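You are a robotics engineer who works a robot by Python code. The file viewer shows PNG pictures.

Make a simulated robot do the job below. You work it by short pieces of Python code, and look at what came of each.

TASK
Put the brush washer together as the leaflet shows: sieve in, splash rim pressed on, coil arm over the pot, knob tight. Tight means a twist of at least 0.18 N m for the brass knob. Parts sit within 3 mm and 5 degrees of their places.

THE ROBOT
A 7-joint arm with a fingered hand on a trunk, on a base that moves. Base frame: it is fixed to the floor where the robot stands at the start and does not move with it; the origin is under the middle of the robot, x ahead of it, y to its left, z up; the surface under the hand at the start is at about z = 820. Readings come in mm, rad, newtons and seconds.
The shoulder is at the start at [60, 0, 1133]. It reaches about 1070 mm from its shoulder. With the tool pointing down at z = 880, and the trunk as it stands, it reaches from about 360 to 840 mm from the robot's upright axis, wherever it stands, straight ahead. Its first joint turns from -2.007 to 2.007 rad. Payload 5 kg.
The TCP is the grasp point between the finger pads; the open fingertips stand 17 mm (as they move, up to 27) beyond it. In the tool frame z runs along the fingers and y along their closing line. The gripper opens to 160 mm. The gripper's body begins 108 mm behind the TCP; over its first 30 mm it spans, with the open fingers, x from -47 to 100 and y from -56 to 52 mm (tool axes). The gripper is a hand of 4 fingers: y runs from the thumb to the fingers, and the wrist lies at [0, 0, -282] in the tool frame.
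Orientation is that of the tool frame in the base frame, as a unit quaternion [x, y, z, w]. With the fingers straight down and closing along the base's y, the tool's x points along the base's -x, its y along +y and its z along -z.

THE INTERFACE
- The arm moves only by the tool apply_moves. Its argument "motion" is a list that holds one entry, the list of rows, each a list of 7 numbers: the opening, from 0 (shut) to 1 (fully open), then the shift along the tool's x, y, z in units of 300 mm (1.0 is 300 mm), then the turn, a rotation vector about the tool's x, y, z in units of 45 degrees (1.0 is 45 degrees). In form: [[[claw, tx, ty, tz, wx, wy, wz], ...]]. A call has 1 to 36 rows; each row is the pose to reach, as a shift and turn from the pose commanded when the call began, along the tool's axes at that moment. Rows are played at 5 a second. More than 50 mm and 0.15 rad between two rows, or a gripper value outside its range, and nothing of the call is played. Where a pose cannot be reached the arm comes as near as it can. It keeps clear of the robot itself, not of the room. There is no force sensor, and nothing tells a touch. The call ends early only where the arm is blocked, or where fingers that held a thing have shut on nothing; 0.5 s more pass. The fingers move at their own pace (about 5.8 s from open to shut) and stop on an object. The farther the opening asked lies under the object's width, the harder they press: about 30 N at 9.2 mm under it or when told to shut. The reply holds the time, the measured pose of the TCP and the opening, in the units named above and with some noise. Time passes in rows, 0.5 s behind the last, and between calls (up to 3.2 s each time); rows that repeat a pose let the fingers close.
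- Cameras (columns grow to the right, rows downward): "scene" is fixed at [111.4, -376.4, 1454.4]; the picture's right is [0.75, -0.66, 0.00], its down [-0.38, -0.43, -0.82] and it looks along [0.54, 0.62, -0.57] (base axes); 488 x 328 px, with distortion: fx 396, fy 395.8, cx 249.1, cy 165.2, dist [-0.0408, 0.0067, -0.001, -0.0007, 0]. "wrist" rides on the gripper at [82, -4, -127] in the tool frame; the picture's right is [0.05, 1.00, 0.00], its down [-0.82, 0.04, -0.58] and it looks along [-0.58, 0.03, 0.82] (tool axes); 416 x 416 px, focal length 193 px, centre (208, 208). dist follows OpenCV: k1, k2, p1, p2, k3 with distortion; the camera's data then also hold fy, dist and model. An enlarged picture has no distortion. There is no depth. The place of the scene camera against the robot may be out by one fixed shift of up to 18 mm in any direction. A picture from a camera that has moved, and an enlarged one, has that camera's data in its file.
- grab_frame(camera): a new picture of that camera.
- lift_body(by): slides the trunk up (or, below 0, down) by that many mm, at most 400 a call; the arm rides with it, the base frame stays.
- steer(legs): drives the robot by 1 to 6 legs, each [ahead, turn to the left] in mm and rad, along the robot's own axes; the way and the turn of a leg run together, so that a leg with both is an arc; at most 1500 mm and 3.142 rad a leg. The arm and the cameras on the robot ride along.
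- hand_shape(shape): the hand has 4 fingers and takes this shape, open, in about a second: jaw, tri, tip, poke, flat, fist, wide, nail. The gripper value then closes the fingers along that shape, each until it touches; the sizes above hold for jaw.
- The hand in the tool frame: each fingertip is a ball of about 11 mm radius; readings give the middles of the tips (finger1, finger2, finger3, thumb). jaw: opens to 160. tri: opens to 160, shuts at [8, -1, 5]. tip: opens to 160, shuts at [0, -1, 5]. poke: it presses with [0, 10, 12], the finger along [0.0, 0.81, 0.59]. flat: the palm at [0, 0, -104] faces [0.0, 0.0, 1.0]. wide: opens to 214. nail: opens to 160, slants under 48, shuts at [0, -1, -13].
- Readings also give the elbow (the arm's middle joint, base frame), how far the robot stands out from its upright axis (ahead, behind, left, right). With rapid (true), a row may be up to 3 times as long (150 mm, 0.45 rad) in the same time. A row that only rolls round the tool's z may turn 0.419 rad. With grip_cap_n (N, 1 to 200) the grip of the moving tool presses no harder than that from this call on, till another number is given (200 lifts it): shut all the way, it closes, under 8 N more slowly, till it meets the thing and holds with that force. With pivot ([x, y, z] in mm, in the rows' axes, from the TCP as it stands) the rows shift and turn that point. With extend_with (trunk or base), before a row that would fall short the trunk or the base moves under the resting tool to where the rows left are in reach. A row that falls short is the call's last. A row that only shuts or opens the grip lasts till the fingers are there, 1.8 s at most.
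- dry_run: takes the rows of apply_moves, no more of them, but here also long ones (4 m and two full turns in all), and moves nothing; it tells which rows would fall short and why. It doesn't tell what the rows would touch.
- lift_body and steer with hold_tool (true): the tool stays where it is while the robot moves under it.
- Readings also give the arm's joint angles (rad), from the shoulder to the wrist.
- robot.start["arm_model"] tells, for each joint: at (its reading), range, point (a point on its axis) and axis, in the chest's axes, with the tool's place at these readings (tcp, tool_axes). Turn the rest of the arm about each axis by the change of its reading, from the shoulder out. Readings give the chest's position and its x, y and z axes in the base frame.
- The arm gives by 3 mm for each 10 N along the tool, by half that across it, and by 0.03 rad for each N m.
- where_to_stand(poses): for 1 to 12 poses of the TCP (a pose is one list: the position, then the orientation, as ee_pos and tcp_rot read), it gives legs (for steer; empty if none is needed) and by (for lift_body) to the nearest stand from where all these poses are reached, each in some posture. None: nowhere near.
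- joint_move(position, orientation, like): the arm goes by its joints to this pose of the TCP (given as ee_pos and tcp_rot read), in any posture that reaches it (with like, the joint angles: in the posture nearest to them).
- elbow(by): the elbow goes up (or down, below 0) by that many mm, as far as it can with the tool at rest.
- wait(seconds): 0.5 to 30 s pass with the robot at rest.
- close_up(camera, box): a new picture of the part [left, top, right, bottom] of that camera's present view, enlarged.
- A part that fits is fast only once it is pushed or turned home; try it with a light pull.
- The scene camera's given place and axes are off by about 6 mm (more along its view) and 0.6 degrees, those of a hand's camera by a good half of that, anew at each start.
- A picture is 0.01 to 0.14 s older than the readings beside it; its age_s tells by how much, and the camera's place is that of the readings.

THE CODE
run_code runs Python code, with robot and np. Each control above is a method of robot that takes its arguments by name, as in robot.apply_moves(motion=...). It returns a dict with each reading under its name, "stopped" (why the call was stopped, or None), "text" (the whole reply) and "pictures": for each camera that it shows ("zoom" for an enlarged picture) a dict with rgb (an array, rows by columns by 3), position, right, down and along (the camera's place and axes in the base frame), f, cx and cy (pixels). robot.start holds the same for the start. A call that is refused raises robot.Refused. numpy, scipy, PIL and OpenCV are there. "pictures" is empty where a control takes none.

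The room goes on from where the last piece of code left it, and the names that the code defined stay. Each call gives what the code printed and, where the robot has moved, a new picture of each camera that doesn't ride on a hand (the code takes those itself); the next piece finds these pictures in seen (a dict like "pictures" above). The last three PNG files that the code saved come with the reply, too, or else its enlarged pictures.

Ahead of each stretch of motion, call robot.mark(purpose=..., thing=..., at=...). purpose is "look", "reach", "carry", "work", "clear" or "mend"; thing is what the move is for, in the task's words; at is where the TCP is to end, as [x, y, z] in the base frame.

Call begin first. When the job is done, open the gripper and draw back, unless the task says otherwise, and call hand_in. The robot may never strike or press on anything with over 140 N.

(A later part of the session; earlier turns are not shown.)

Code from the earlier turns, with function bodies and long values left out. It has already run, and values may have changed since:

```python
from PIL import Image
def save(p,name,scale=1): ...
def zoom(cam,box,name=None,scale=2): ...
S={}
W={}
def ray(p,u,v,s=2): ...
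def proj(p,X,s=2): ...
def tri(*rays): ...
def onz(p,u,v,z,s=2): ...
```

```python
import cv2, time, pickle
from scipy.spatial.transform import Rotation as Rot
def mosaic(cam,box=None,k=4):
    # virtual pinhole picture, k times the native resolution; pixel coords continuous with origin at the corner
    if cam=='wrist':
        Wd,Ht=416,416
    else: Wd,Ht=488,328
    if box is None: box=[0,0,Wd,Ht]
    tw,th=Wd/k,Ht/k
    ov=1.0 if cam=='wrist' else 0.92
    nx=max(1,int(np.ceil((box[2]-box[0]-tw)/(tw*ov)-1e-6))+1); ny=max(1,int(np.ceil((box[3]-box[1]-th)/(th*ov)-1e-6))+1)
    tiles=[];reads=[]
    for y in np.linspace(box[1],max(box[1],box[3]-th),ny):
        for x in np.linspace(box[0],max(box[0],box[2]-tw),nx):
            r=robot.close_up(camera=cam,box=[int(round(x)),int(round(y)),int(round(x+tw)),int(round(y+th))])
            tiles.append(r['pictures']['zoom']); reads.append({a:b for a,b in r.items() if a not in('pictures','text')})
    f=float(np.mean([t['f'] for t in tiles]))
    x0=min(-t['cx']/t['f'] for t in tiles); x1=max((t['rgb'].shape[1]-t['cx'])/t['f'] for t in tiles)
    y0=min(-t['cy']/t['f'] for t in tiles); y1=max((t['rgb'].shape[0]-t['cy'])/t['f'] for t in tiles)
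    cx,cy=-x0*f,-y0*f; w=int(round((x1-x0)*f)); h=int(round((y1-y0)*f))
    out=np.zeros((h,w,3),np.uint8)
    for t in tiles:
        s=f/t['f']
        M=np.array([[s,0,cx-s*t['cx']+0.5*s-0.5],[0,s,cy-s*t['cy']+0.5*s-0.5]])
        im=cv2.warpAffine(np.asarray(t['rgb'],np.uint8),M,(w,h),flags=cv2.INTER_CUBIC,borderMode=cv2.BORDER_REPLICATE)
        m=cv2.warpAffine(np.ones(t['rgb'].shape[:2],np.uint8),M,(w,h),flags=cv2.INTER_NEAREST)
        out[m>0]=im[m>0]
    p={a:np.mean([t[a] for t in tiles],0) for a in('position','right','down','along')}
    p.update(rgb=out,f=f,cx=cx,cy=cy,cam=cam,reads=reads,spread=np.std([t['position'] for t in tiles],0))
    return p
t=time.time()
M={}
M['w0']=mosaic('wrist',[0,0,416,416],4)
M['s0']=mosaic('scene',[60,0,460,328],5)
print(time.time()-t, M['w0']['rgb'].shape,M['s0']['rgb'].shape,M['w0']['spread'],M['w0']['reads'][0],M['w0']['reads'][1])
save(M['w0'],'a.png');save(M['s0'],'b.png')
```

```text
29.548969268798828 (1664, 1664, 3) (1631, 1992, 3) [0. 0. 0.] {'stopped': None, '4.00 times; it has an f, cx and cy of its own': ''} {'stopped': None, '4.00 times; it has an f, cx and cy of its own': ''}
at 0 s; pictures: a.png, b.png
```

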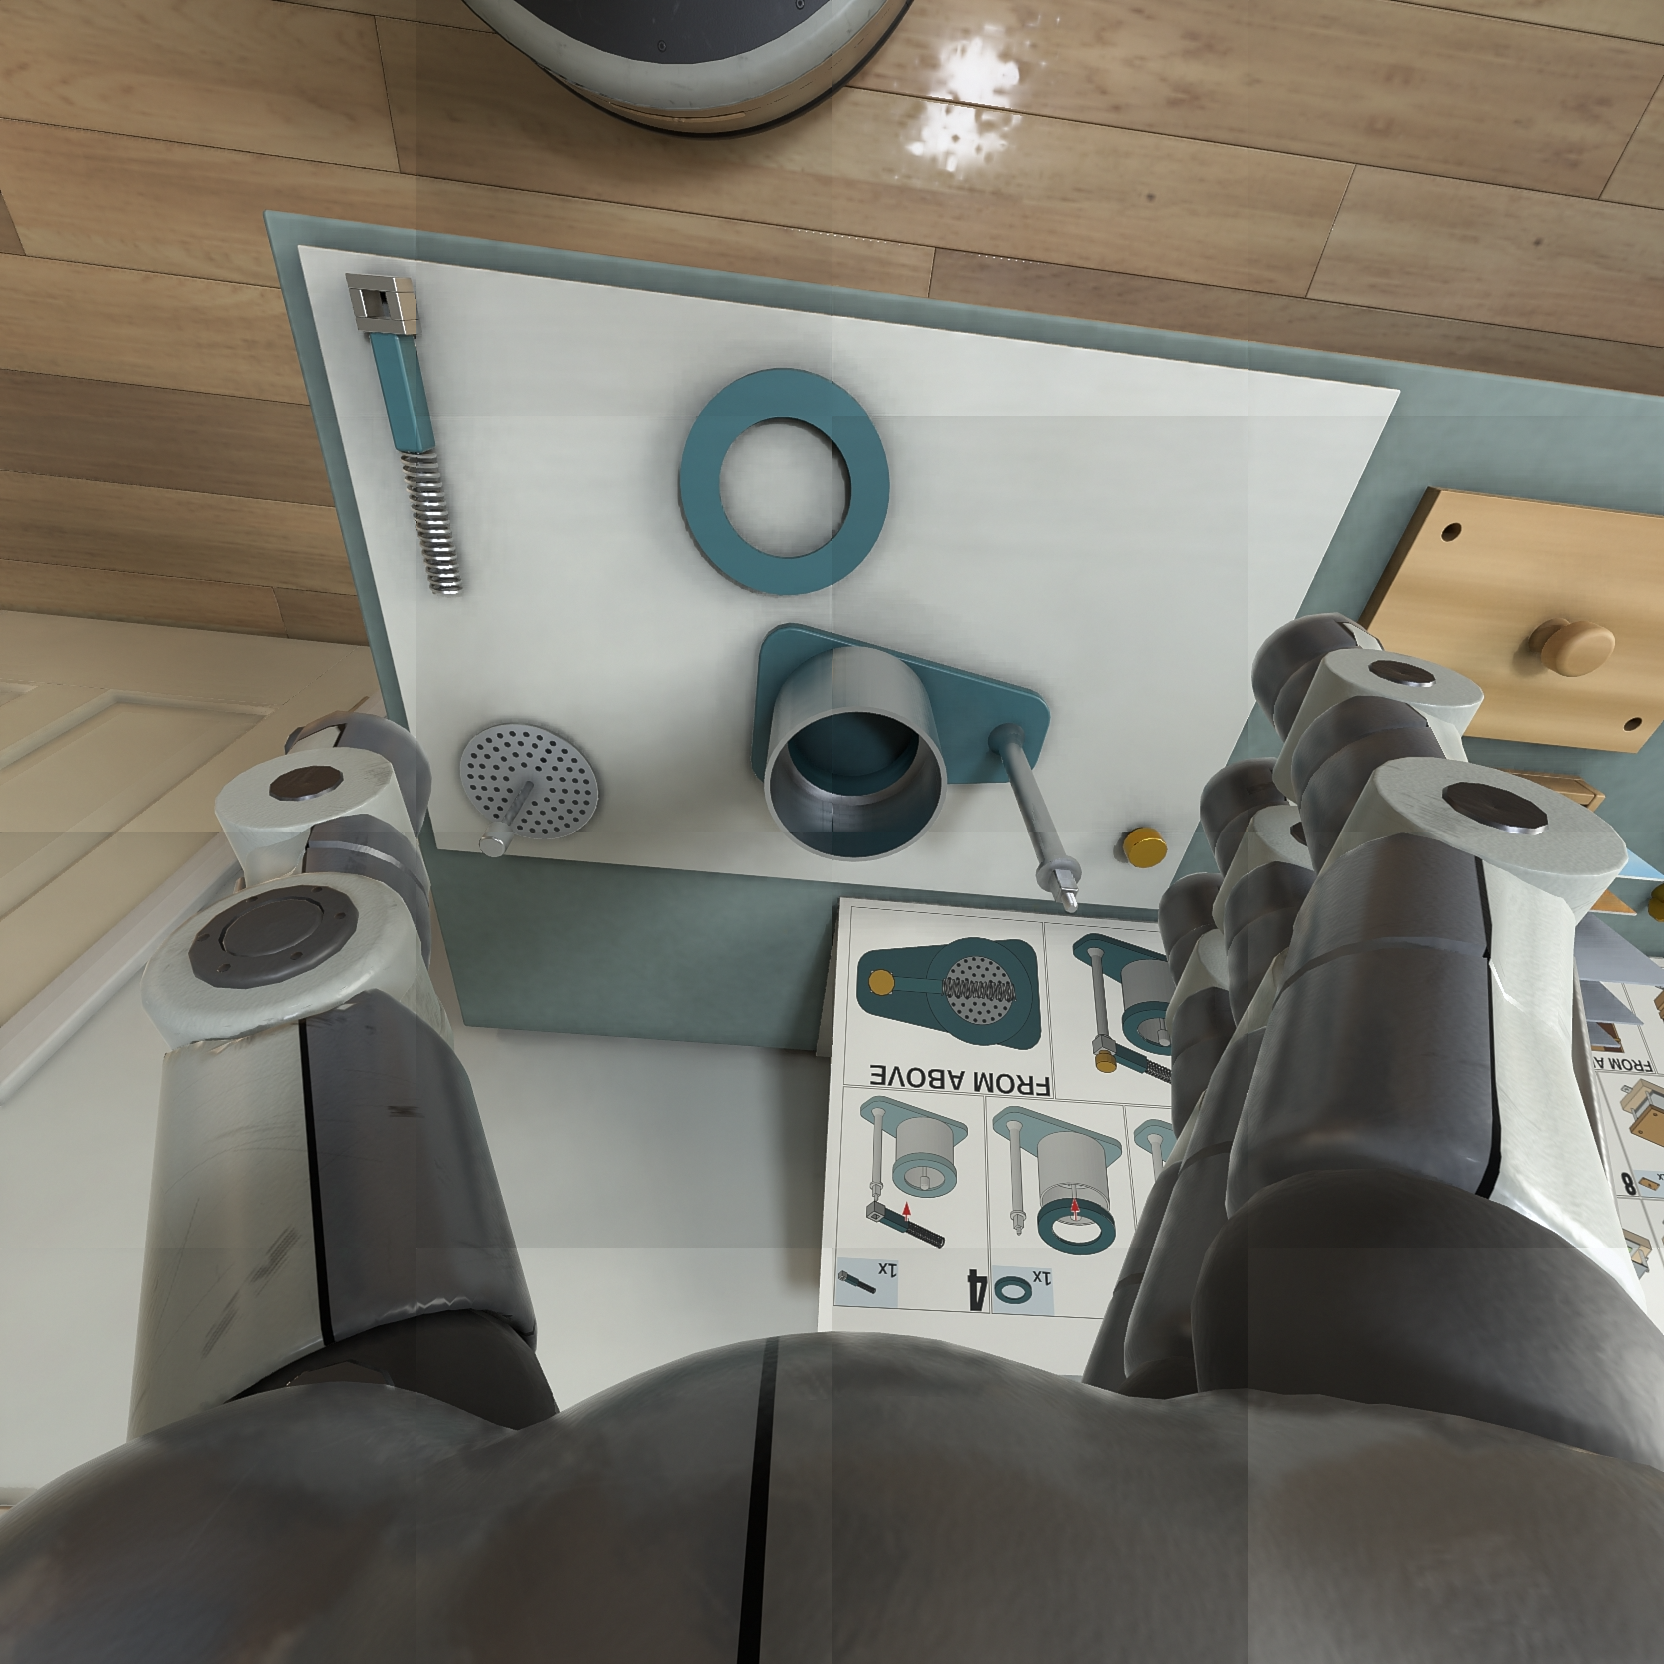

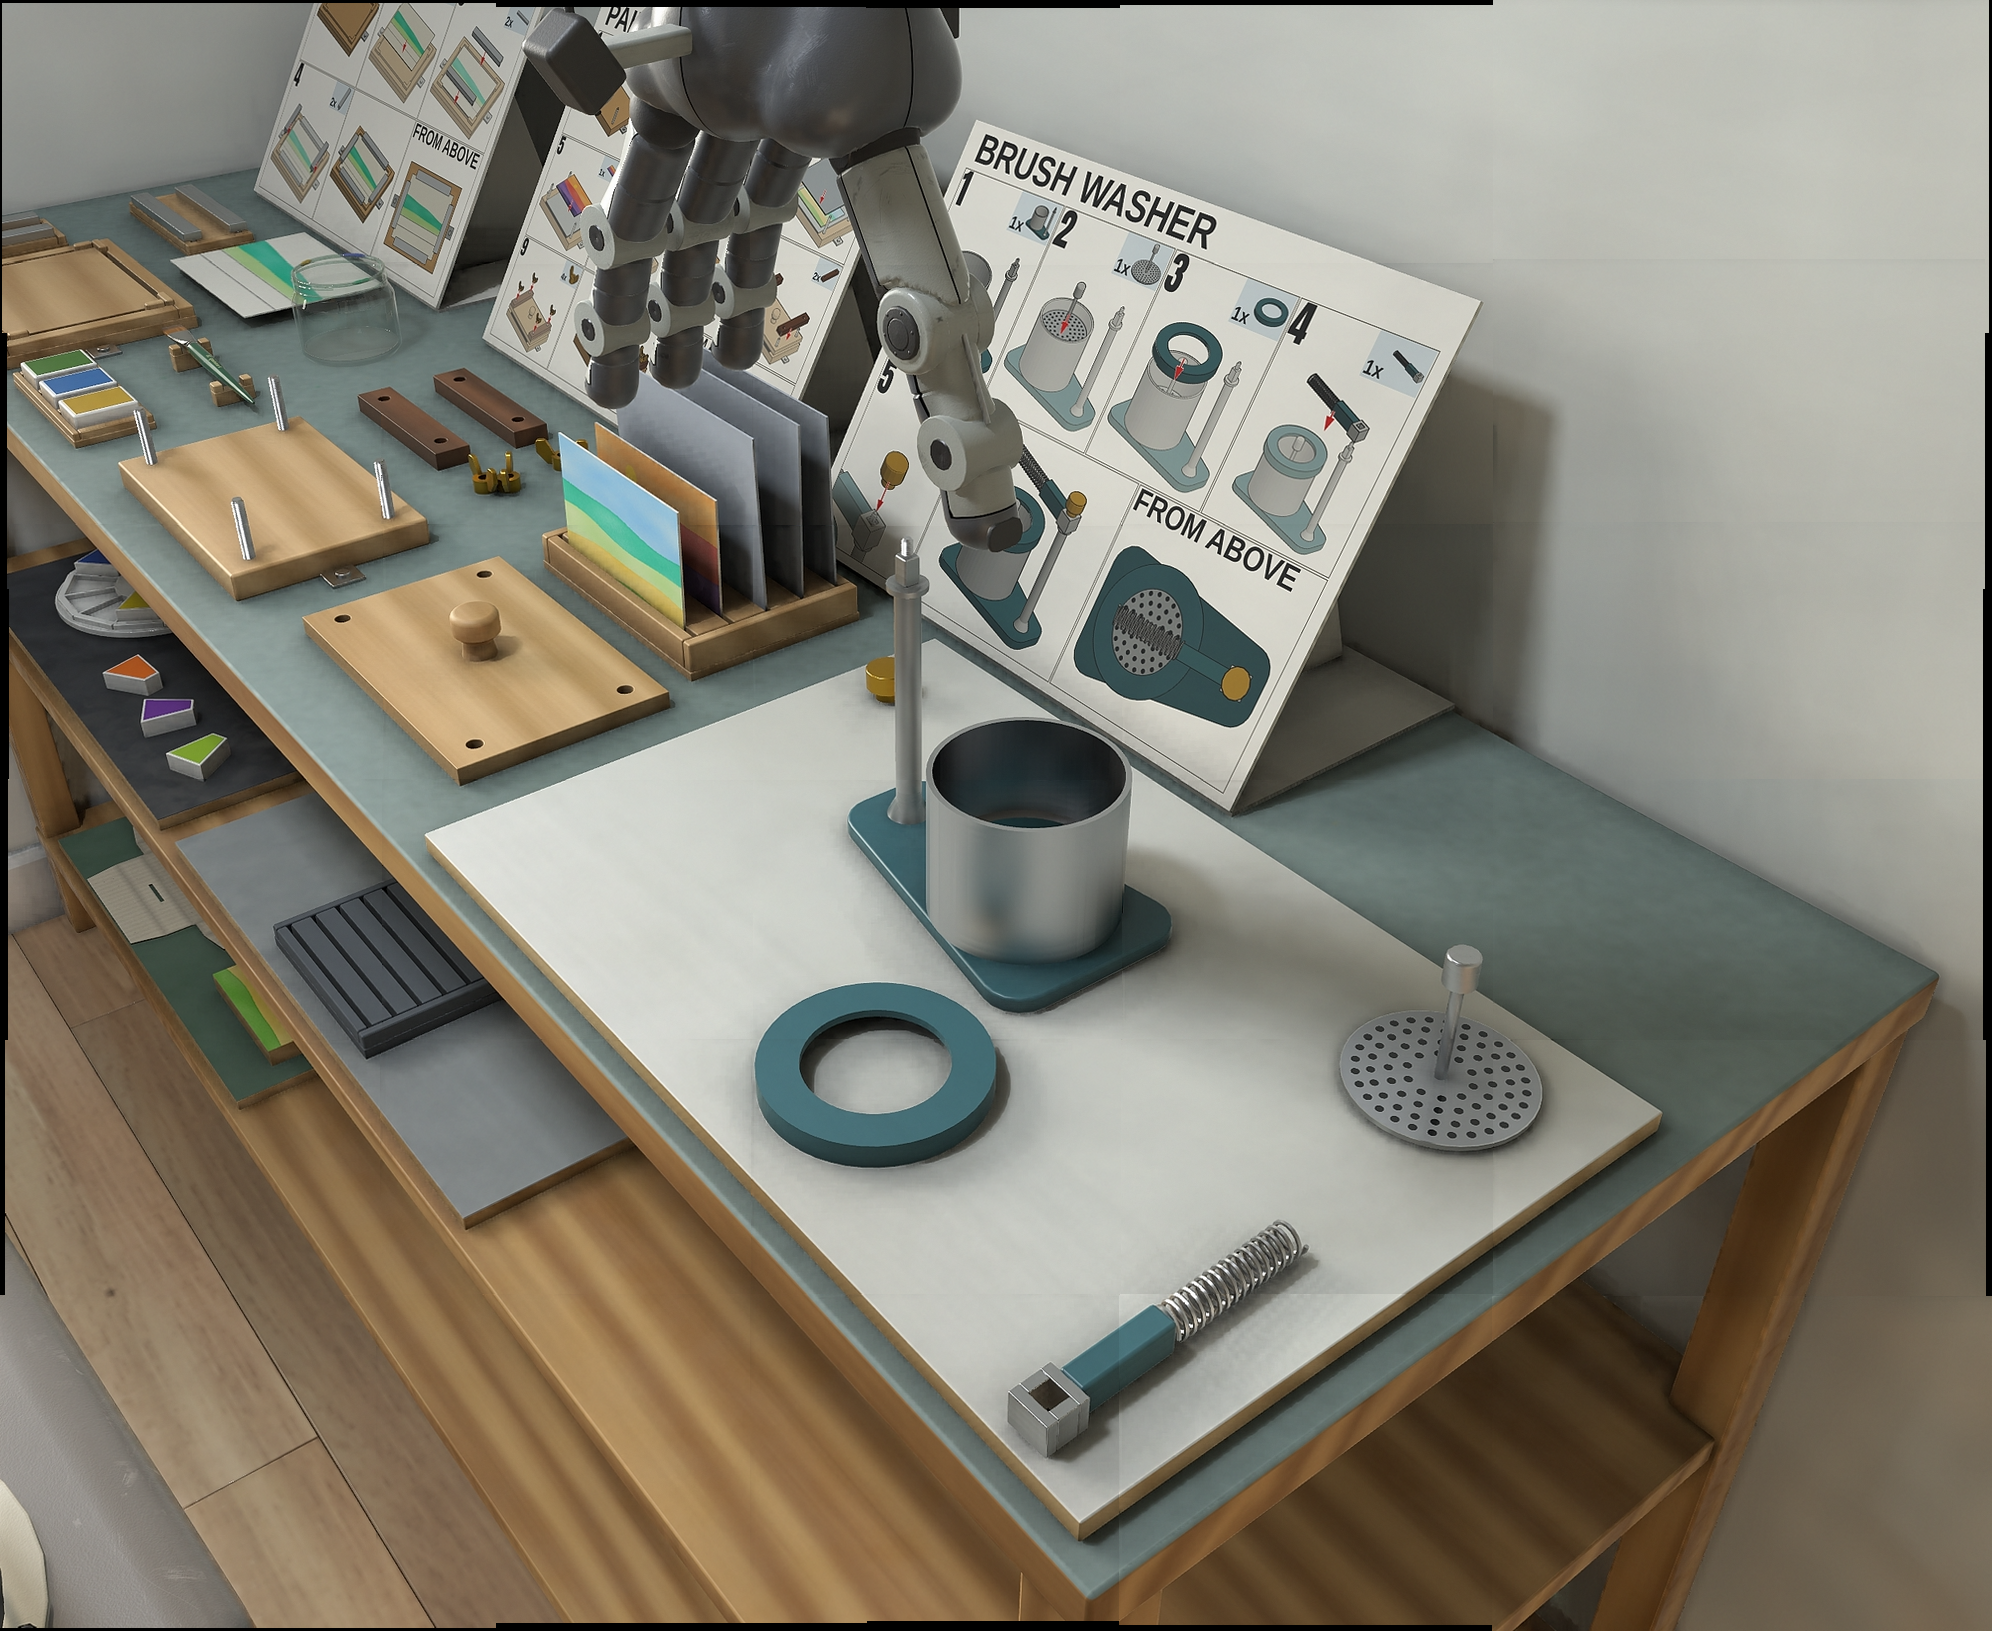

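```python
R0=np.diag([-1.,1.,-1.])
def Ryaw(deg): return Rot.from_euler('z',deg,degrees=True).as_matrix()@R0
C={'p':np.array([518.1,169.8,1151.5]),'yaw':0.0,'g':160.0,'tilt':np.zeros(3)}
def Rof(yaw,tilt=None):
    R=Ryaw(yaw)
    if tilt is not None: R=Rot.from_rotvec(tilt).as_matrix()@R
    return R
LOG=[]
def rows_of(poses):
    Rc=Rof(C['yaw'],C['tilt']); rows=[]
    for p,yaw,g,tilt in poses:
        t=Rc.T@(np.asarray(p)-C['p'])/300
        w=Rot.from_matrix(Rc.T@Rof(yaw,tilt)).as_rotvec()
        want=-np.radians(yaw-C['yaw'])
        if abs(want)>2.5 and w[2]*want<0:
            n=np.linalg.norm(w); w=w/n*(n-2*np.pi)
        rows.append([float(np.clip(g/160,0,1))]+t.tolist()+(w/(np.pi/4)).tolist())
    return rows
def path(pts,yaw=None,g=None,n=None,vmax=35,wmax=7.5,tilt=None,rad=40,yawspan=(0,1),start=None,gat=0.0):
    # flowing path through corner-rounded waypoints with eased timing
    st=start if start is not None else (C['p'],C['yaw'],C['g'],C['tilt'])
    yaw=st[1] if yaw is None else yaw; g=st[2] if g is None else g; tilt=st[3] if tilt is None else np.asarray(tilt,float)
    P=[np.asarray(st[0],float)]+[np.asarray(p,float) for p in pts]
    Q=[P[0]]
    for i in range(1,len(P)-1):
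        a,b,c=P[i-1],P[i],P[i+1]
        ra=min(rad,np.linalg.norm(a-b)*0.5); rc=min(rad,np.linalg.norm(c-b)*0.5)
        A=b+(a-b)/np.linalg.norm(a-b)*ra; B=b+(c-b)/np.linalg.norm(c-b)*rc
        Q+=[(1-t)**2*A+2*t*(1-t)*b+t*t*B for t in np.linspace(0,1,15)]
    Q.append(P[-1]); Q=np.array(Q)
    s=np.r_[0,np.cumsum(np.linalg.norm(np.diff(Q,axis=0),axis=1)+1e-9)]; L=s[-1]
    if n is None: n=int(max(2,np.ceil(1.4*L/vmax),np.ceil(1.4*abs(yaw-st[1])/wmax/(yawspan[1]-yawspan[0]))))
    tt=np.linspace(0,1,2001); v=np.clip(np.minimum(tt,1-tt)/0.28,0,1); v=0.5-0.5*np.cos(np.pi*v); e=np.cumsum(v); e/=e[-1]
    out=[]
    for i in range(1,n+1):
        u=np.interp(i/n,tt,e)
        p=np.array([np.interp(u*L,s,Q[:,k]) for k in range(3)])
        uy=np.clip((u-yawspan[0])/(yawspan[1]-yawspan[0]),0,1)
        out.append((p,st[1]+(yaw-st[1])*uy,g if u>=gat else st[2],st[3]+(tilt-st[3])*uy))
    return out
def show(r):
    R=Rot.from_quat(r['tcp_rot']).as_matrix()
    e=Rot.from_matrix(R@Rof(C['yaw'],C['tilt']).T).as_rotvec()
    print('stopped',r['stopped'],'t',r['time'],'ee',r['ee_pos'],'cmd',C['p'],'yaw',round(C['yaw'],2),'roterr deg',np.degrees(e),'grip',r['grip_width'],'\n tips',r['fingertips'],'\n q',r['joint angles'],'chest',r['chest position'])
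def play(poses,**kw):
    r=robot.apply_moves(motion=[rows_of(poses)],**kw)
    p,yaw,g,tilt=poses[-1]
    C.update(p=np.array(p,float),yaw=float(yaw),g=float(g),tilt=np.array(tilt,float))
    LOG.append(r); show(r)
    if r['stopped']: print(r['text'])
    return r
def dry(poses):
    r=robot.dry_run(motion=[rows_of(poses)]); print(r['text']); return r
Z3=np.zeros(3)
ps=path([[724,-27,1020],[724,-27,962]],yaw=-90,g=50,rad=60)
print(len(ps)); dry(ps)
dry([([724,-27,962],-90,50,Z3),([724,-27,900],-90,50,Z3),([724,-27,1020],-90,50,Z3),([657,186,1020],-90,50,Z3),([657,186,925],-90,50,Z3),([515,145,900],-90,50,Z3),([515,145,845],-90,50,Z3),([490,-44,900],0,50,Z3),([490,-44,845],0,50,Z3),([661,245,1060],-90,50,Z3),([732,385,1060],0,50,Z3),([732,385,860],0,50,Z3)])
print(onz(M['s0'],1938,976,820,1),onz(M['s0'],1230,812,820,1),tri(ray(M['s0'],1230,812,1),ray(M['w0'],840,897,1)))
```

```text
17
every row is in reach
fingertips at the last pose, as now bent (base frame): [[814.0, 3.0, 956.0], [814.0, -27.0, 956.0], [814.0, -57.0, 956.0], [632.0, -27.0, 959.0]]
would fall short: row 11, 12 (row 11: the arm is stretched; short by 23.0 mm and 0.227 rad; another posture of the arm reaches the last pose; with extend_with the robot looks for a place from which the rows are in reach)
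fingertips at the last pose, as now bent (base frame): [[702.0, 475.0, 854.0], [732.0, 475.0, 854.0], [762.0, 475.0, 854.0], [732.0, 293.0, 857.0]]
[1004.47 -137.96  820.  ] [842.61 201.63 820.  ] (array([818.57, 188.25, 832.68]), [6.521882535400524, 6.521882535400521])
at 0 s; pictures: scene
```

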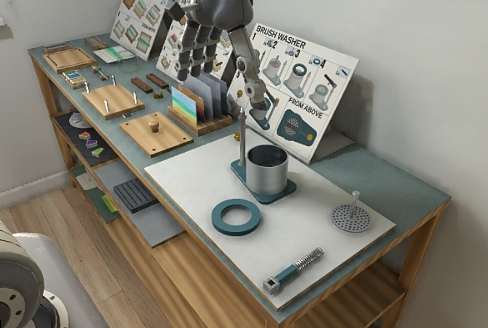

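```python
robot.mark(purpose='reach',thing='sieve',at=[724,-27,905])
r=robot.hand_shape(shape='tip'); show(r)
r=play(path([[724,-27,1020],[724,-27,962]],yaw=-90,g=44,rad=60,n=21))
print(r['pictures'].keys())
M['w1']=mosaic('wrist',[0,0,416,312],4); M['w1']['r']=r
M['s1']=mosaic('scene',[280,60,440,240],5); M['s1']['r']=r
M['w0']['r']=robot.start; M['s0']['r']=robot.start
save(M['w1'],'a.png');save(M['s1'],'b.png')
```

```text
stopped None t 0.9 ee [518.3, 169.8, 1151.3] cmd [ 518.1  169.8 1151.5] yaw 0.0 roterr deg [0. 0. 0.] grip 160.2 
 tips [[29.3, 124.6, -13.8], [-0.4, 89.7, 6.6], [-29.6, 123.0, -14.0], [-0.6, -93.0, 3.6]] 
 q [-0.12, 0.164, 0.264, 1.702, -0.489, 1.525, -1.623] chest [0.2, 0.4, 1132.2]
stopped None t 5.4 ee [724.5, -26.9, 962.5] cmd [724. -27. 962.] yaw -90.0 roterr deg [-0.24  0.24  0.16] grip 44.5 
 tips [[30.5, 125.1, -14.8], [0.2, 32.2, 5.7], [-29.8, 124.8, -14.5], [0.1, -33.8, 4.5]] 
 q [-0.017, 0.764, -0.093, 1.271, -0.297, 1.311, -0.452] chest [0.3, 0.3, 1132.2]
dict_keys([])
at 5 s; pictures: scene, a.png, b.png
```

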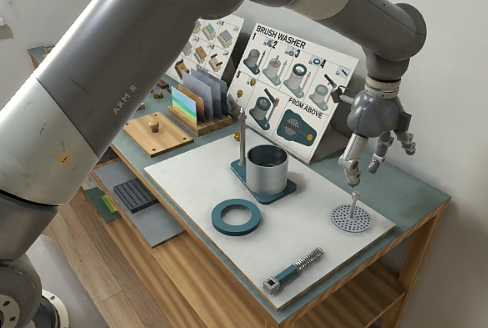

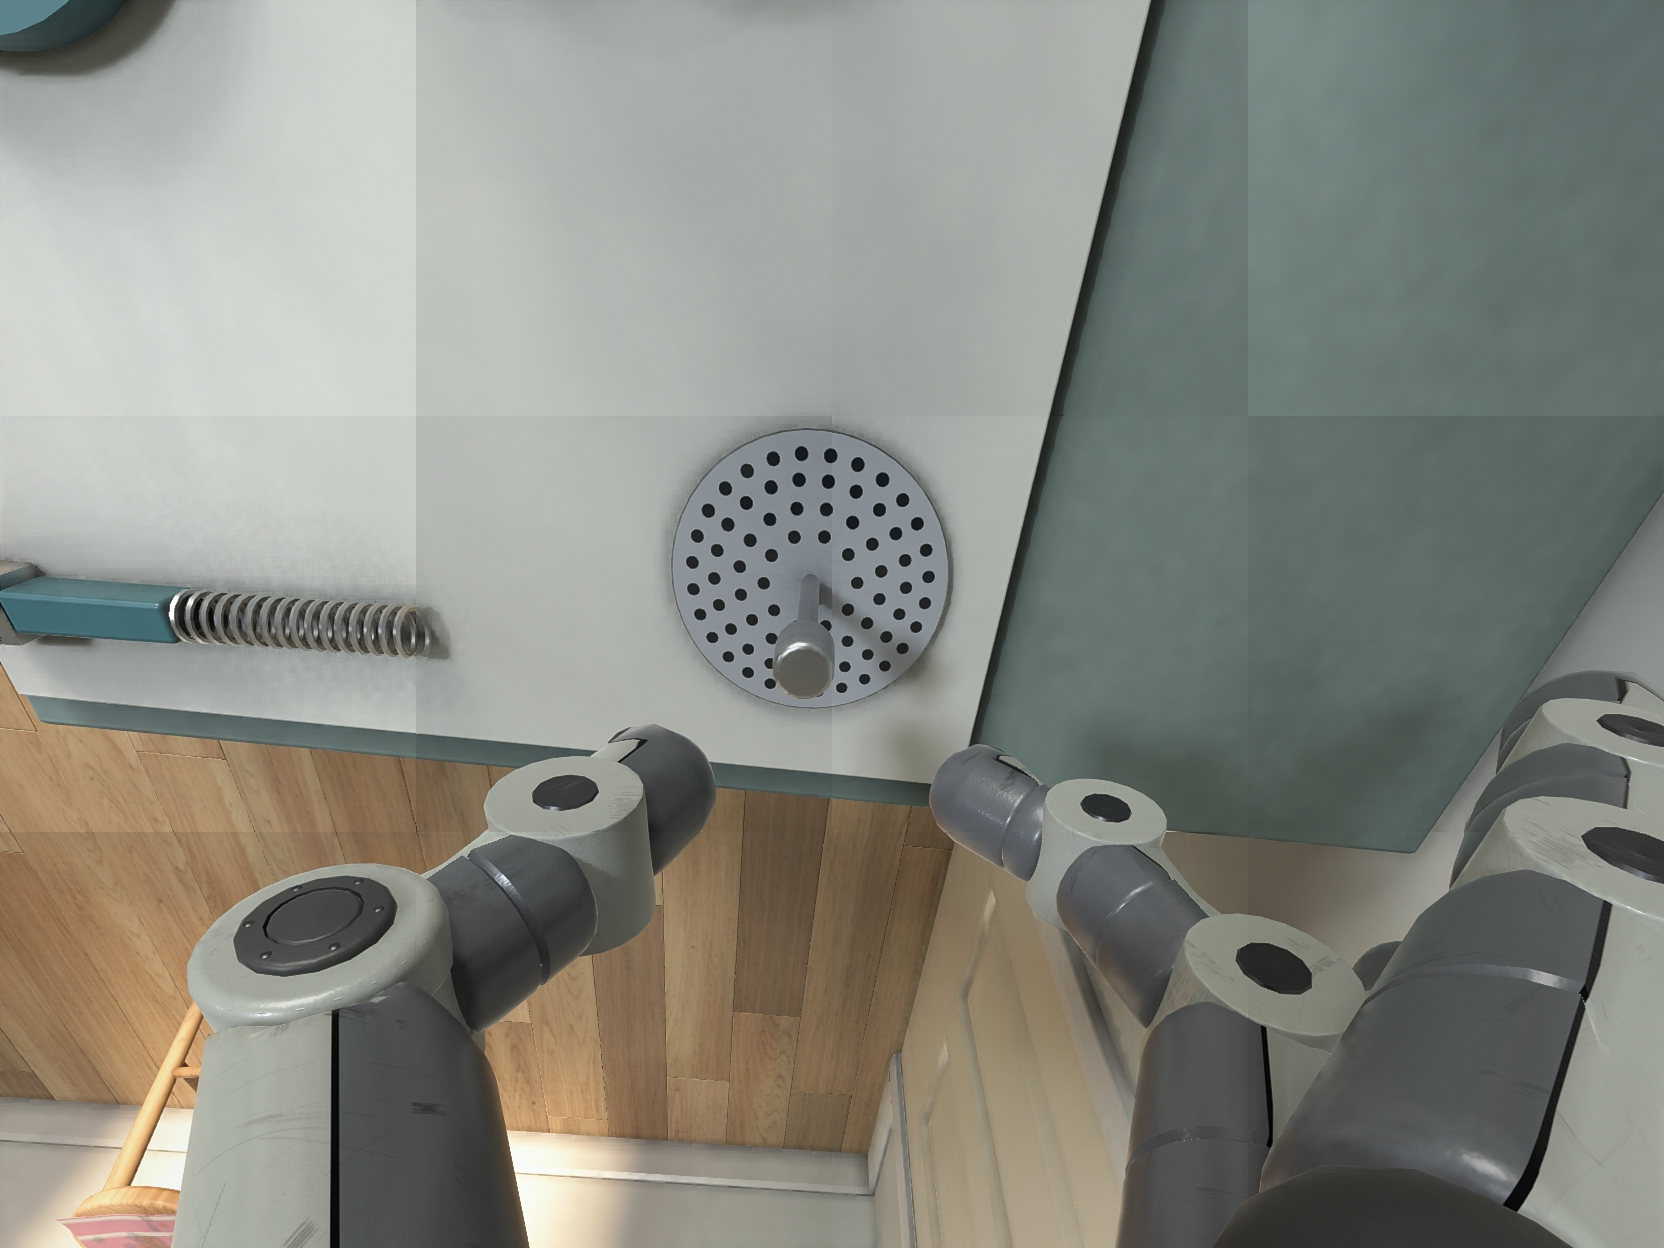

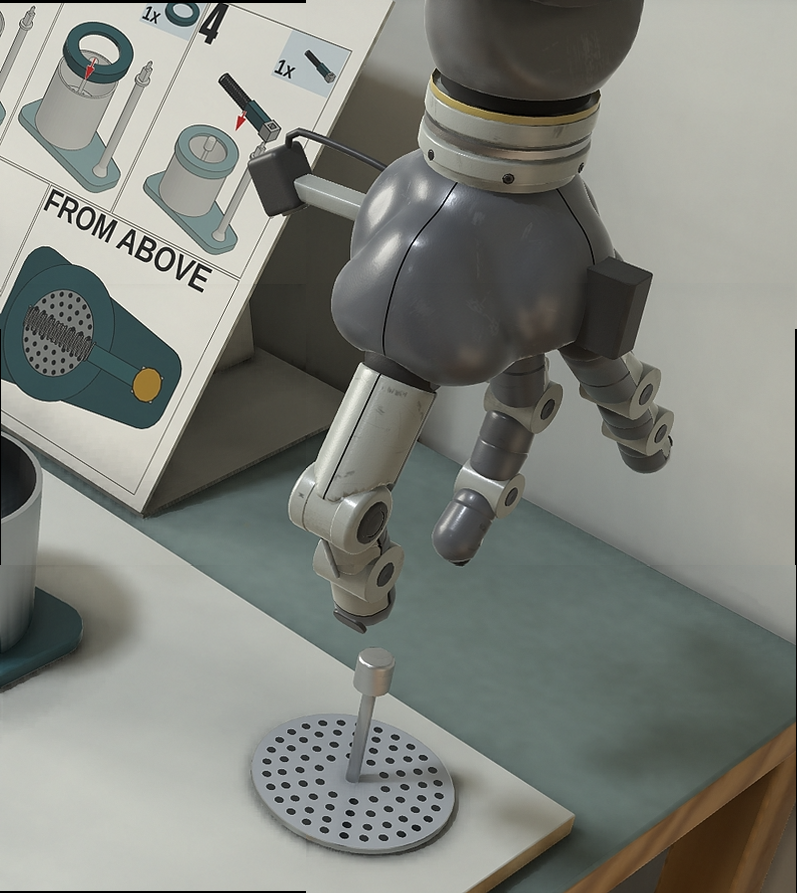

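```python
from scipy.optimize import least_squares
from scipy.ndimage import map_coordinates, gaussian_filter
from PIL import ImageDraw
def camR(p):
    R=np.array([p['right'],p['down'],p['along']],float).T
    u,_,vt=np.linalg.svd(R); return u@vt
def toolpose(r): return Rot.from_quat(r['tcp_rot']).as_matrix(),np.array(r['ee_pos'],float)
for k in('w0','w1'):
    Rt,pt=toolpose(M[k]['r']); print(Rt.T@(M[k]['position']-pt), np.round(Rt.T@camR(M[k]),4).tolist())
def circ(c,r,n=120,a0=0,a1=360):
    a=np.radians(np.linspace(a0,a1,n,endpoint=False)); return np.c_[c[0]+r*np.cos(a),c[1]+r*np.sin(a),np.full(n,c[2])]
def snap(p,uv,nrm,w=3.0,sig=0.7,sign=0):
    im=p.setdefault('_g',gaussian_filter(np.asarray(p['rgb'],float),(sig,sig,0)))
    ts=np.arange(-w,w+1e-6,0.125); out=[];st=[]
    for q,nn in zip(uv,nrm):
        pts=q[None]+ts[:,None]*nn[None]
        v=np.stack([map_coordinates(im[...,c],[pts[:,1]-.5,pts[:,0]-.5],order=1,mode='nearest') for c in range(3)],1)
        v=gaussian_filter(v,(3,0),mode='nearest')
        d=np.gradient(v,axis=0); g=np.linalg.norm(d,axis=1) if sign==0 else sign*d.sum(1)
        i=np.argmax(g); out.append(pts[i]); st.append(g[i]*8 if 1<i<len(ts)-2 else 0)
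    return np.array(out),np.array(st)
def fitcirc2(P):
    A=np.c_[2*P[:,0],2*P[:,1],np.ones(len(P))]; s=np.linalg.lstsq(A,(P[:,:2]**2).sum(1),rcond=None)[0]
    return s[:2],np.sqrt(s[2]+s[0]**2+s[1]**2)
def circle_edge(p,pts,z,w=3,sign=0,arc=(0,360),n=100,tol=0.7,init=None):
    if init is None:
        P=np.array([onz(p,u,v,z,1) for u,v in pts]); c,r=fitcirc2(P)
    else: c,r=init
    for ww in (w,min(w,2.0)):
        uv=proj(p,circ([*c,z],r,n,*arc),1); uv2=proj(p,circ([*c,z],r,n,arc[0]+.1,arc[1]+.1),1); uo=proj(p,circ([*c,z],r+.1,n,*arc),1)
        t=uv2-uv; nr=np.c_[t[:,1],-t[:,0]]; nr/=np.linalg.norm(nr,axis=1)[:,None]; nr*=np.sign((nr*(uo-uv)).sum(1))[:,None]
        e,st=snap(p,uv,nr,ww,sign=sign); e=e[st>2]
        P=np.array([onz(p,u,v,z,1) for u,v in e]); px=np.linalg.norm(P[0]-p['position'])/p['f']
        f=lambda x:(np.linalg.norm(P[:,:2]-x[:2],axis=1)-x[2])/px
        s=least_squares(f,[*c,r],loss='cauchy',f_scale=0.5); c,r=s.x[:2],s.x[2]; ok=np.abs(s.fun)<max(tol,2.5*np.median(np.abs(s.fun)))
    return e[ok],c,r
CE={}
def addc(name,view,pts,z,**kw):
    e,c,r=circle_edge(M[view],pts,z,**kw); CE[(name,view)]=e; print(name,view,len(e),c,round(r,2))
addc('sieve','w1',[(672,565),(808,429),(948,570),(810,707),(712,468)],838)
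addc('sieve','w0',[(460,770),(515,724),(598,792),(543,839),(560,739)],838)
addc('sieve','s0',[(1340,1065),(1415,1010),(1542,1090),(1460,1146),(1380,1120)],838,w=4)
addc('ringo','w0',[(680,480),(783,369),(889,485),(788,595)],848)
addc('ringi','w0',[(719,483),(783,416),(851,488),(787,558)],848)
addc('ringo','s0',[(755,1065),(876,982),(996,1058),(875,1146)],848)
addc('ringi','s0',[(799,1063),(876,1010),(952,1060),(875,1114)],848)
addc('poto','w0',[(765,780),(855,706),(947,780),(852,861)],931)
addc('poti','w0',[(771,780),(855,711),(941,780),(852,857)],931)
addc('poto','s0',[(926,772),(1029,716),(1132,775),(1029,831)],931,w=2)
addc('poti','s0',[(932,772),(1029,720),(1126,775),(1029,827)],931,w=2)
def view(p,box,name,scale=3,pts=[],lines=[]):
    im=Image.fromarray(np.asarray(p['rgb'],np.uint8)).crop(box); im=im.resize((int(im.width*scale),int(im.height*scale)),Image.BICUBIC); d=ImageDraw.Draw(im)
    for P in pts:
        for u,v in np.atleast_2d(P):
            x,y=(u-box[0])*scale,(v-box[1])*scale; d.ellipse([x-1.5,y-1.5,x+1,y+1],fill=(255,0,0))
    for P in lines:
        d.line([((u-box[0])*scale-.5,(v-box[1])*scale-.5) for u,v in P],fill=(0,255,0),width=1)
    if name: im.save(name)
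    return im
view(M['w0'],(280,230,1200,930),'a.png',2,[e for k,e in CE.items() if k[1]=='w0'])
view(M['s0'],(730,500,1700,1200),'b.png',2,[e for k,e in CE.items() if k[1]=='s0'])
view(M['w1'],(560,400,1100,900),'c.png',2,[e for k,e in CE.items() if k[1]=='w1'])
```

```text
[  82.1   -5.3 -128.1] [[0.0509, -0.8163, -0.5755], [0.9987, 0.0413, 0.0297], [-0.0004, -0.5762, 0.8173]]
[  80.37   -5.42 -128.92] [[0.0523, -0.8162, -0.5754], [0.9986, 0.0418, 0.0315], [-0.0017, -0.5763, 0.8172]]
sieve w1 99 [716.11 -26.14] 44.84
sieve w0 84 [718.49 -24.31] 45.26
sieve s0 75 [732.08 -25.47] 46.42
ringo w0 92 [523.43 144.66] 54.7
ringi w0 91 [523.2 144.8] 34.15
ringo s0 96 [533.55 148.97] 56.25
ringi s0 93 [533.59 148.95] 35.74
poto w0 97 [653.04 188.3 ] 48.56
poti w0 100 [653.07 188.33] 45.46
poto s0 88 [666.66 188.84] 50.83
poti s0 95 [666.58 188.75] 47.66
at 5 s; pictures: a.png, b.png, c.png
```

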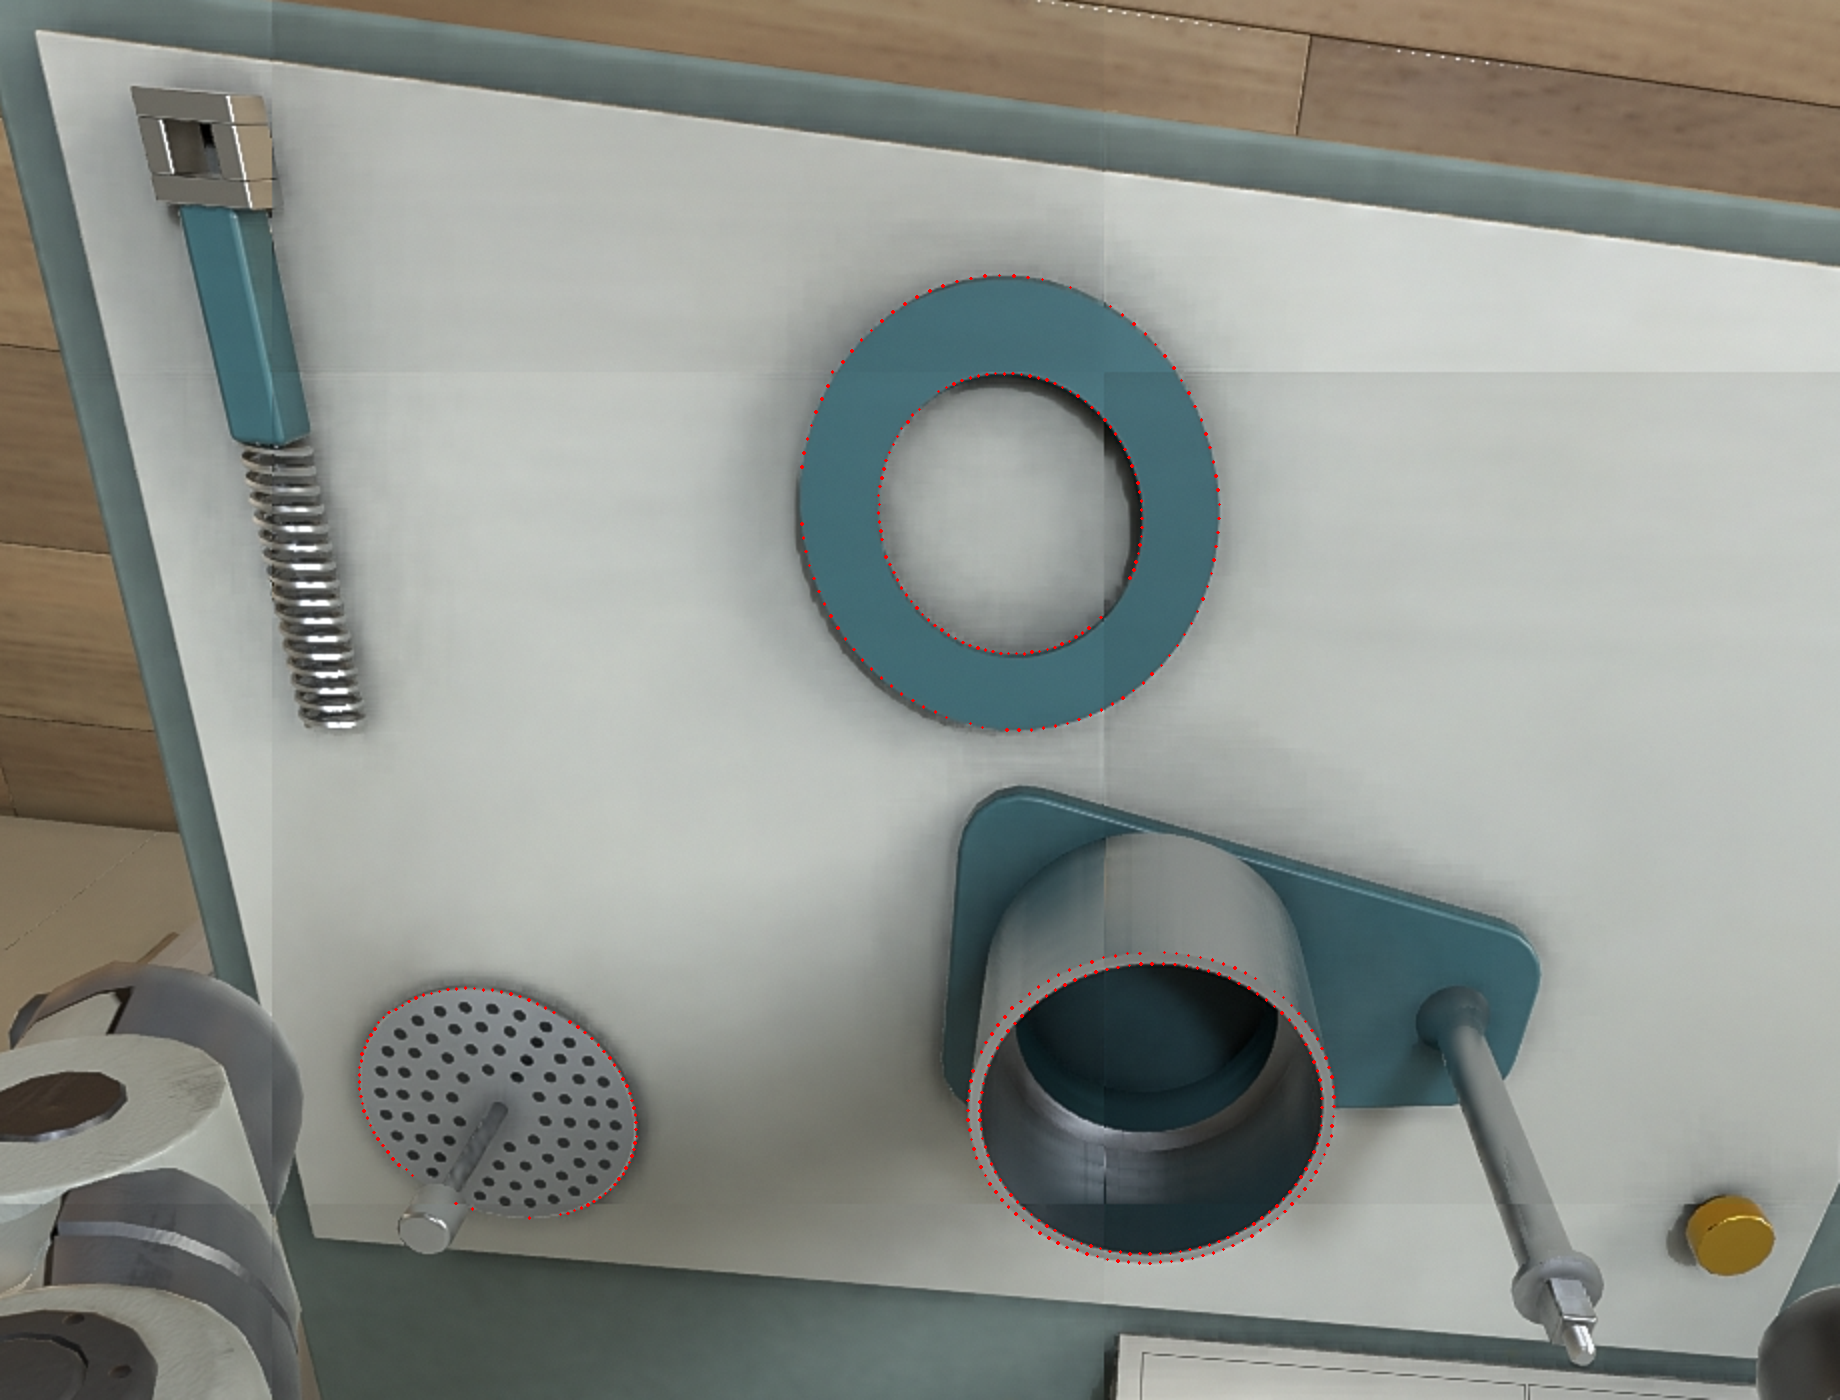

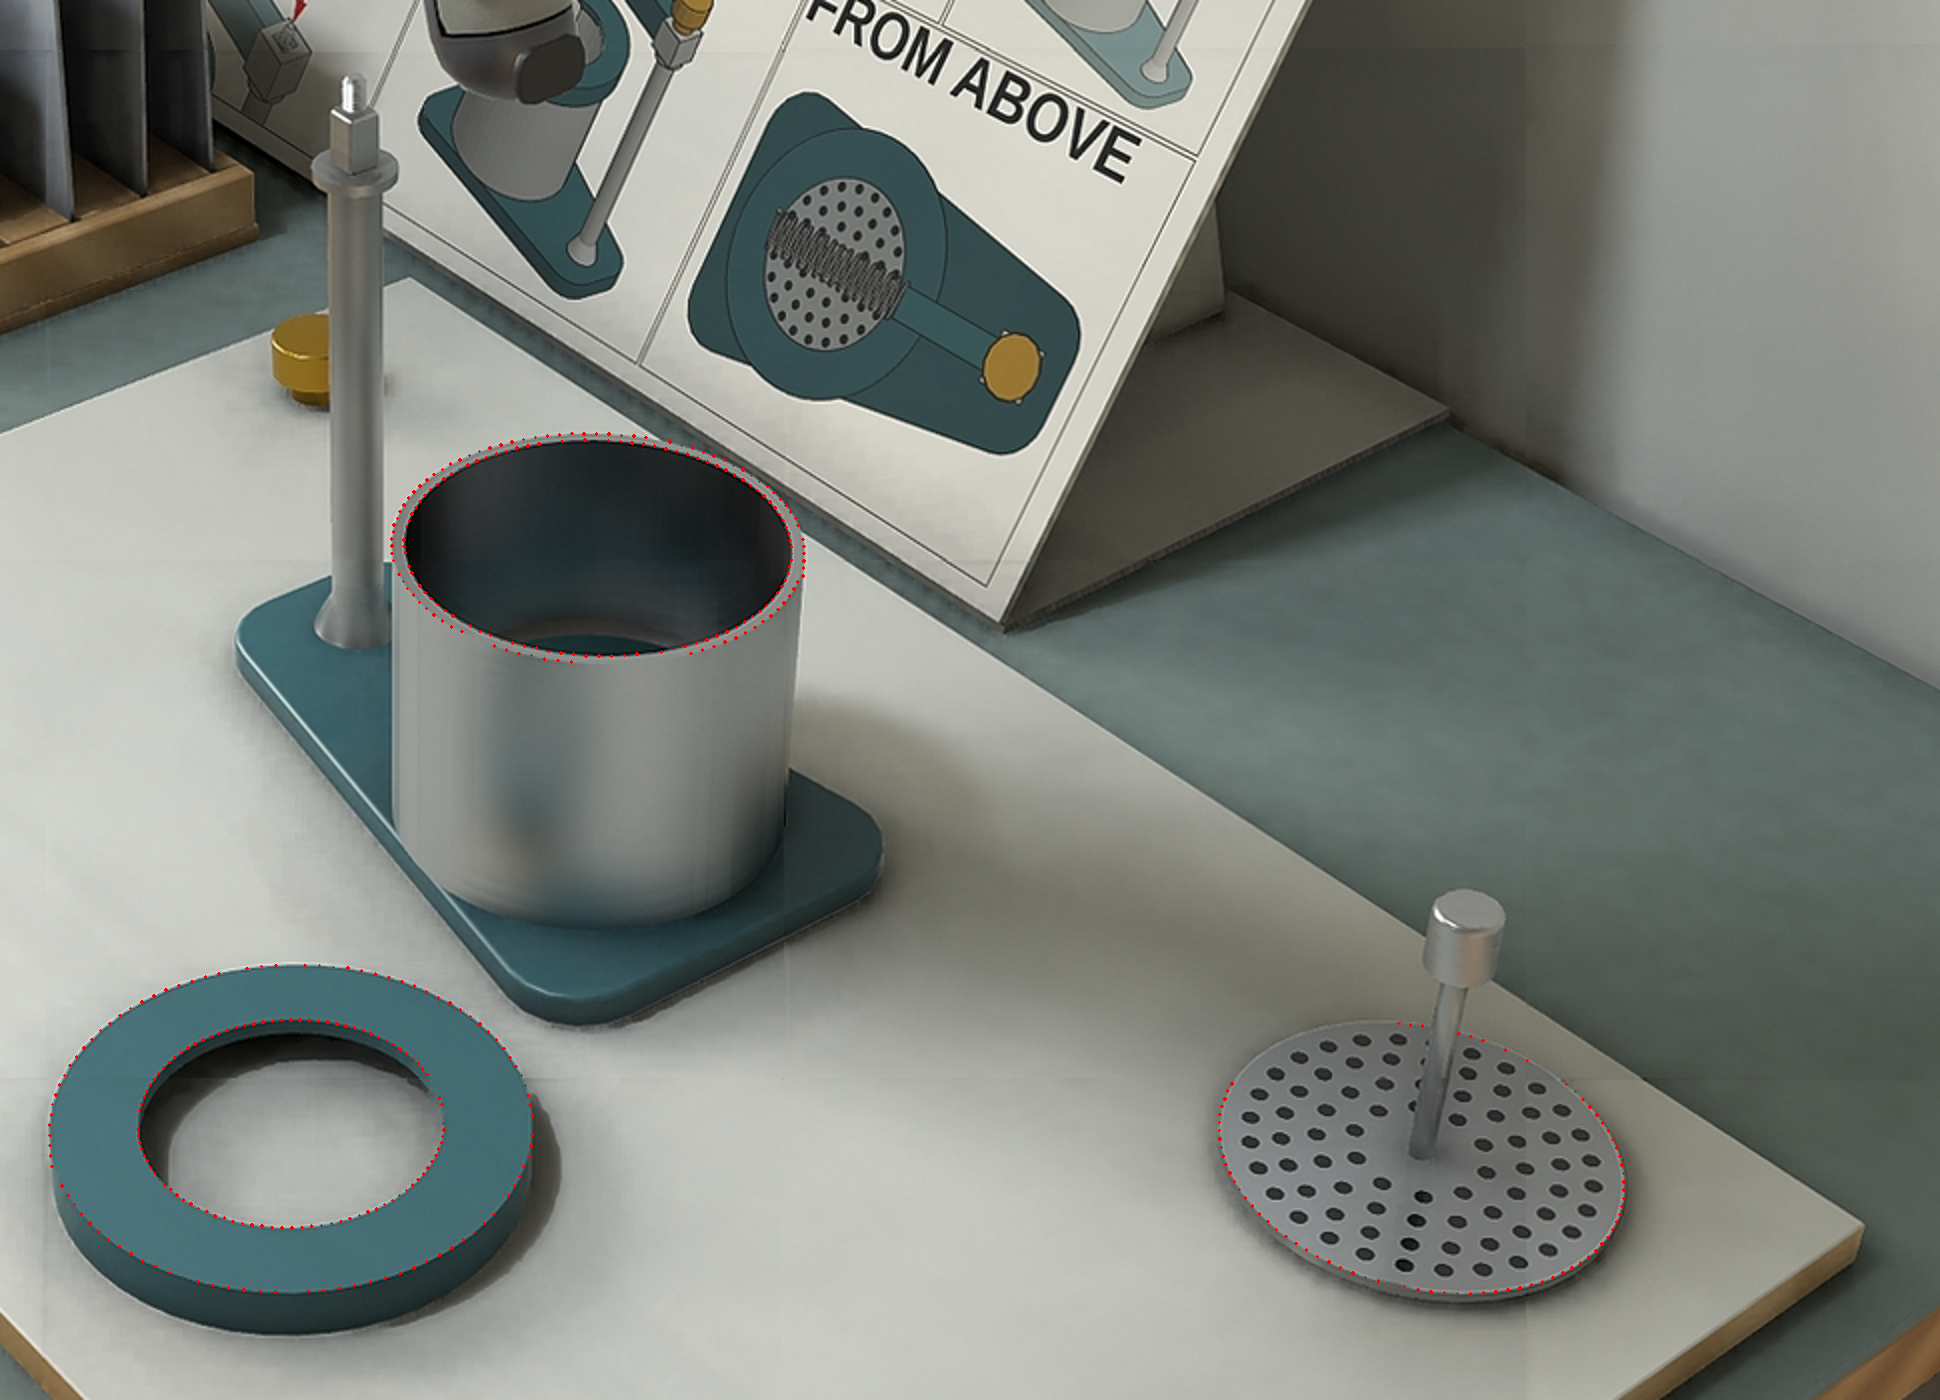

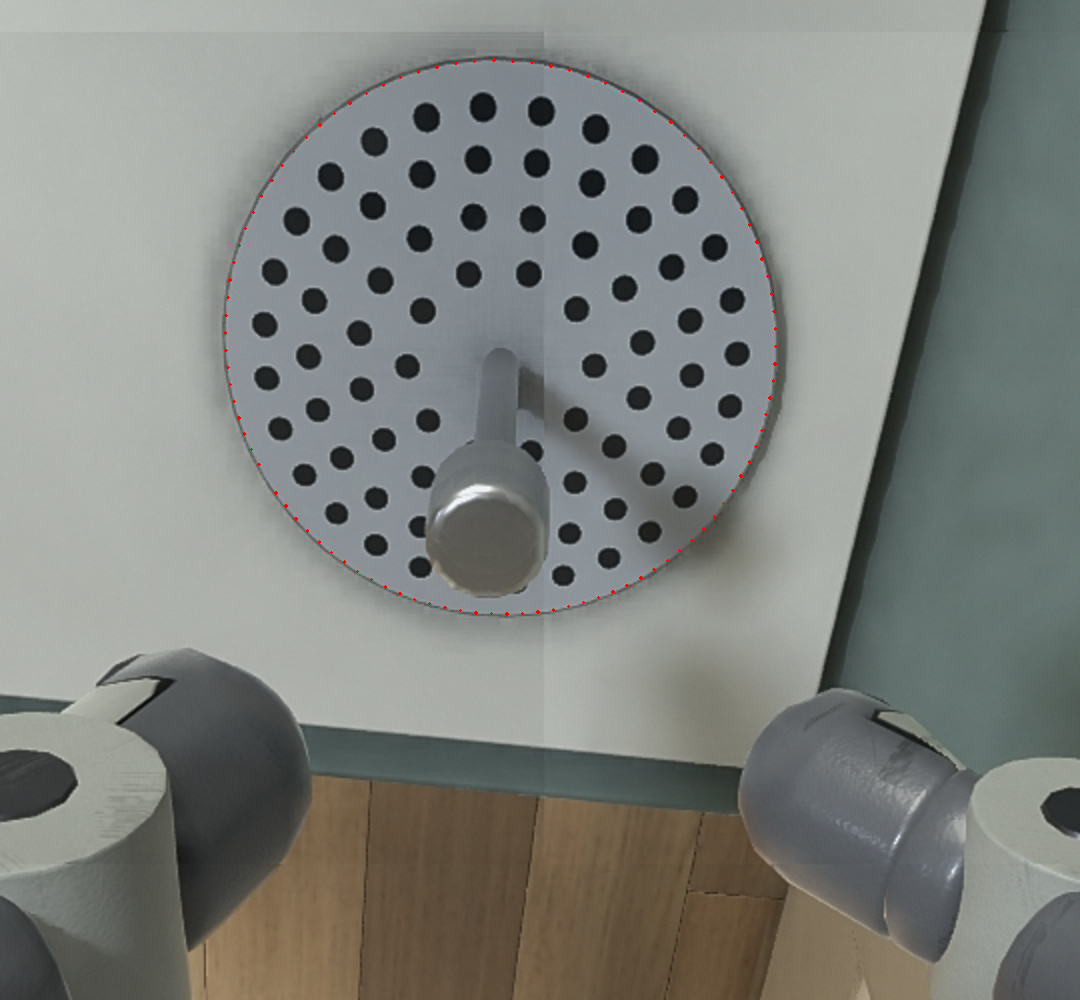

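```python
r=robot.grab_frame(camera='wrist'); print(r['text'],{k:v for k,v in r['pictures']['wrist'].items() if k!='rgb'}); print(LOG[-1]['text'])
def sheet(items,name,half=20,scale=8,cols=5):
    n=len(items); rows=(n+cols-1)//cols; sz=2*half*scale
    out=Image.new('RGB',(cols*sz,rows*sz))
    for i,(v,u,w,lab) in enumerate(items):
        b=(int(round(u))-half,int(round(w))-half,int(round(u))+half,int(round(w))+half)
        im=view(M[v],b,None,scale); d=ImageDraw.Draw(im); x,y=(u-b[0])*scale,(w-b[1])*scale
        d.line([x-8,y,x+8,y],fill=(255,0,0)); d.line([x,y-8,x,y+8],fill=(255,0,0)); d.text((3,3),f'{lab} {v} {u:.1f},{w:.1f}',fill=(255,255,0))
        out.paste(im,((i%cols)*sz,(i//cols)*sz))
    out.save(name)
PT={('b_nr','w0'):(298,245),('b_nl','w0'):(1400,390),('b_fr','w0'):(437,848.5),('b_nr','s0'):(1080,1523),('b_nl','s0'):(426,834),('b_fr','s0'):(1662,1112),('b_fl','s0'):(934,637),
('t_fr','w0'):(464,1025),('t_fr','s0'):(1938,976),('t_fr','w1'):(1414,852),('t_nr','w0'):(264,210),('t_nr','s0'):(1088,1597),('t_nr','w1'):(42,722),('b_nr','w1'):(20,694),
('h1','w0'):(1451,532),('h2','w0'):(1633,724),('h1','s0'):(474,744),('h2','s0'):(625,689),('lk','w0'):(881,982),('lk','s0'):(1236,683),('lc','w0'):(851,907),('lc','s0'):(1224.5,792.5),
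('stop','w0'):(491.5,846),('stop','s0'):(1464.5,956),('stop','w1'):(802.5,671)}
sheet([(k[1],*v,k[0]) for k,v in PT.items()],'a.png')
```

```text
taken {'position': array([ 719.4,   54. , 1091.1]), 'right': array([ 1.  ,  0.06, -0.  ]), 'down': array([ 0.05, -0.81,  0.58]), 'along': array([ 0.03, -0.58, -0.81]), 'f': 192.6, 'cx': 208.0, 'cy': 208.0, 'age_s': 0.022}
time: 5.4
ee_pos: [724.5, -26.9, 962.5]
tcp_rot: [0.706, 0.708, -0.003, 0.0]
grip_width: 44.5
shape: tip
fingertips: [[30.5, 125.1, -14.8], [0.2, 32.2, 5.7], [-29.8, 124.8, -14.5], [0.1, -33.8, 4.5]]
joint angles: [-0.017, 0.764, -0.093, 1.271, -0.297, 1.311, -0.452]
elbow: [355.5, 0.2, 1383.0]
joints allow a turn about the tool's z of: [4.887, -2.793]
trunk travel left (down, up): [-742.0, 248.0]
robot x, y, heading: [0.5, 3.5, 0.0]
stands out: [864.0, 302.0, 345.0, 345.0]
chest position: [0.3, 0.3, 1132.2]
chest axes: [[1.0, 0.0, -0.0002], [0.0, 1.0, 0.0], [0.0002, 0.0, 1.0]]
at 5 s; pictures: a.png
```

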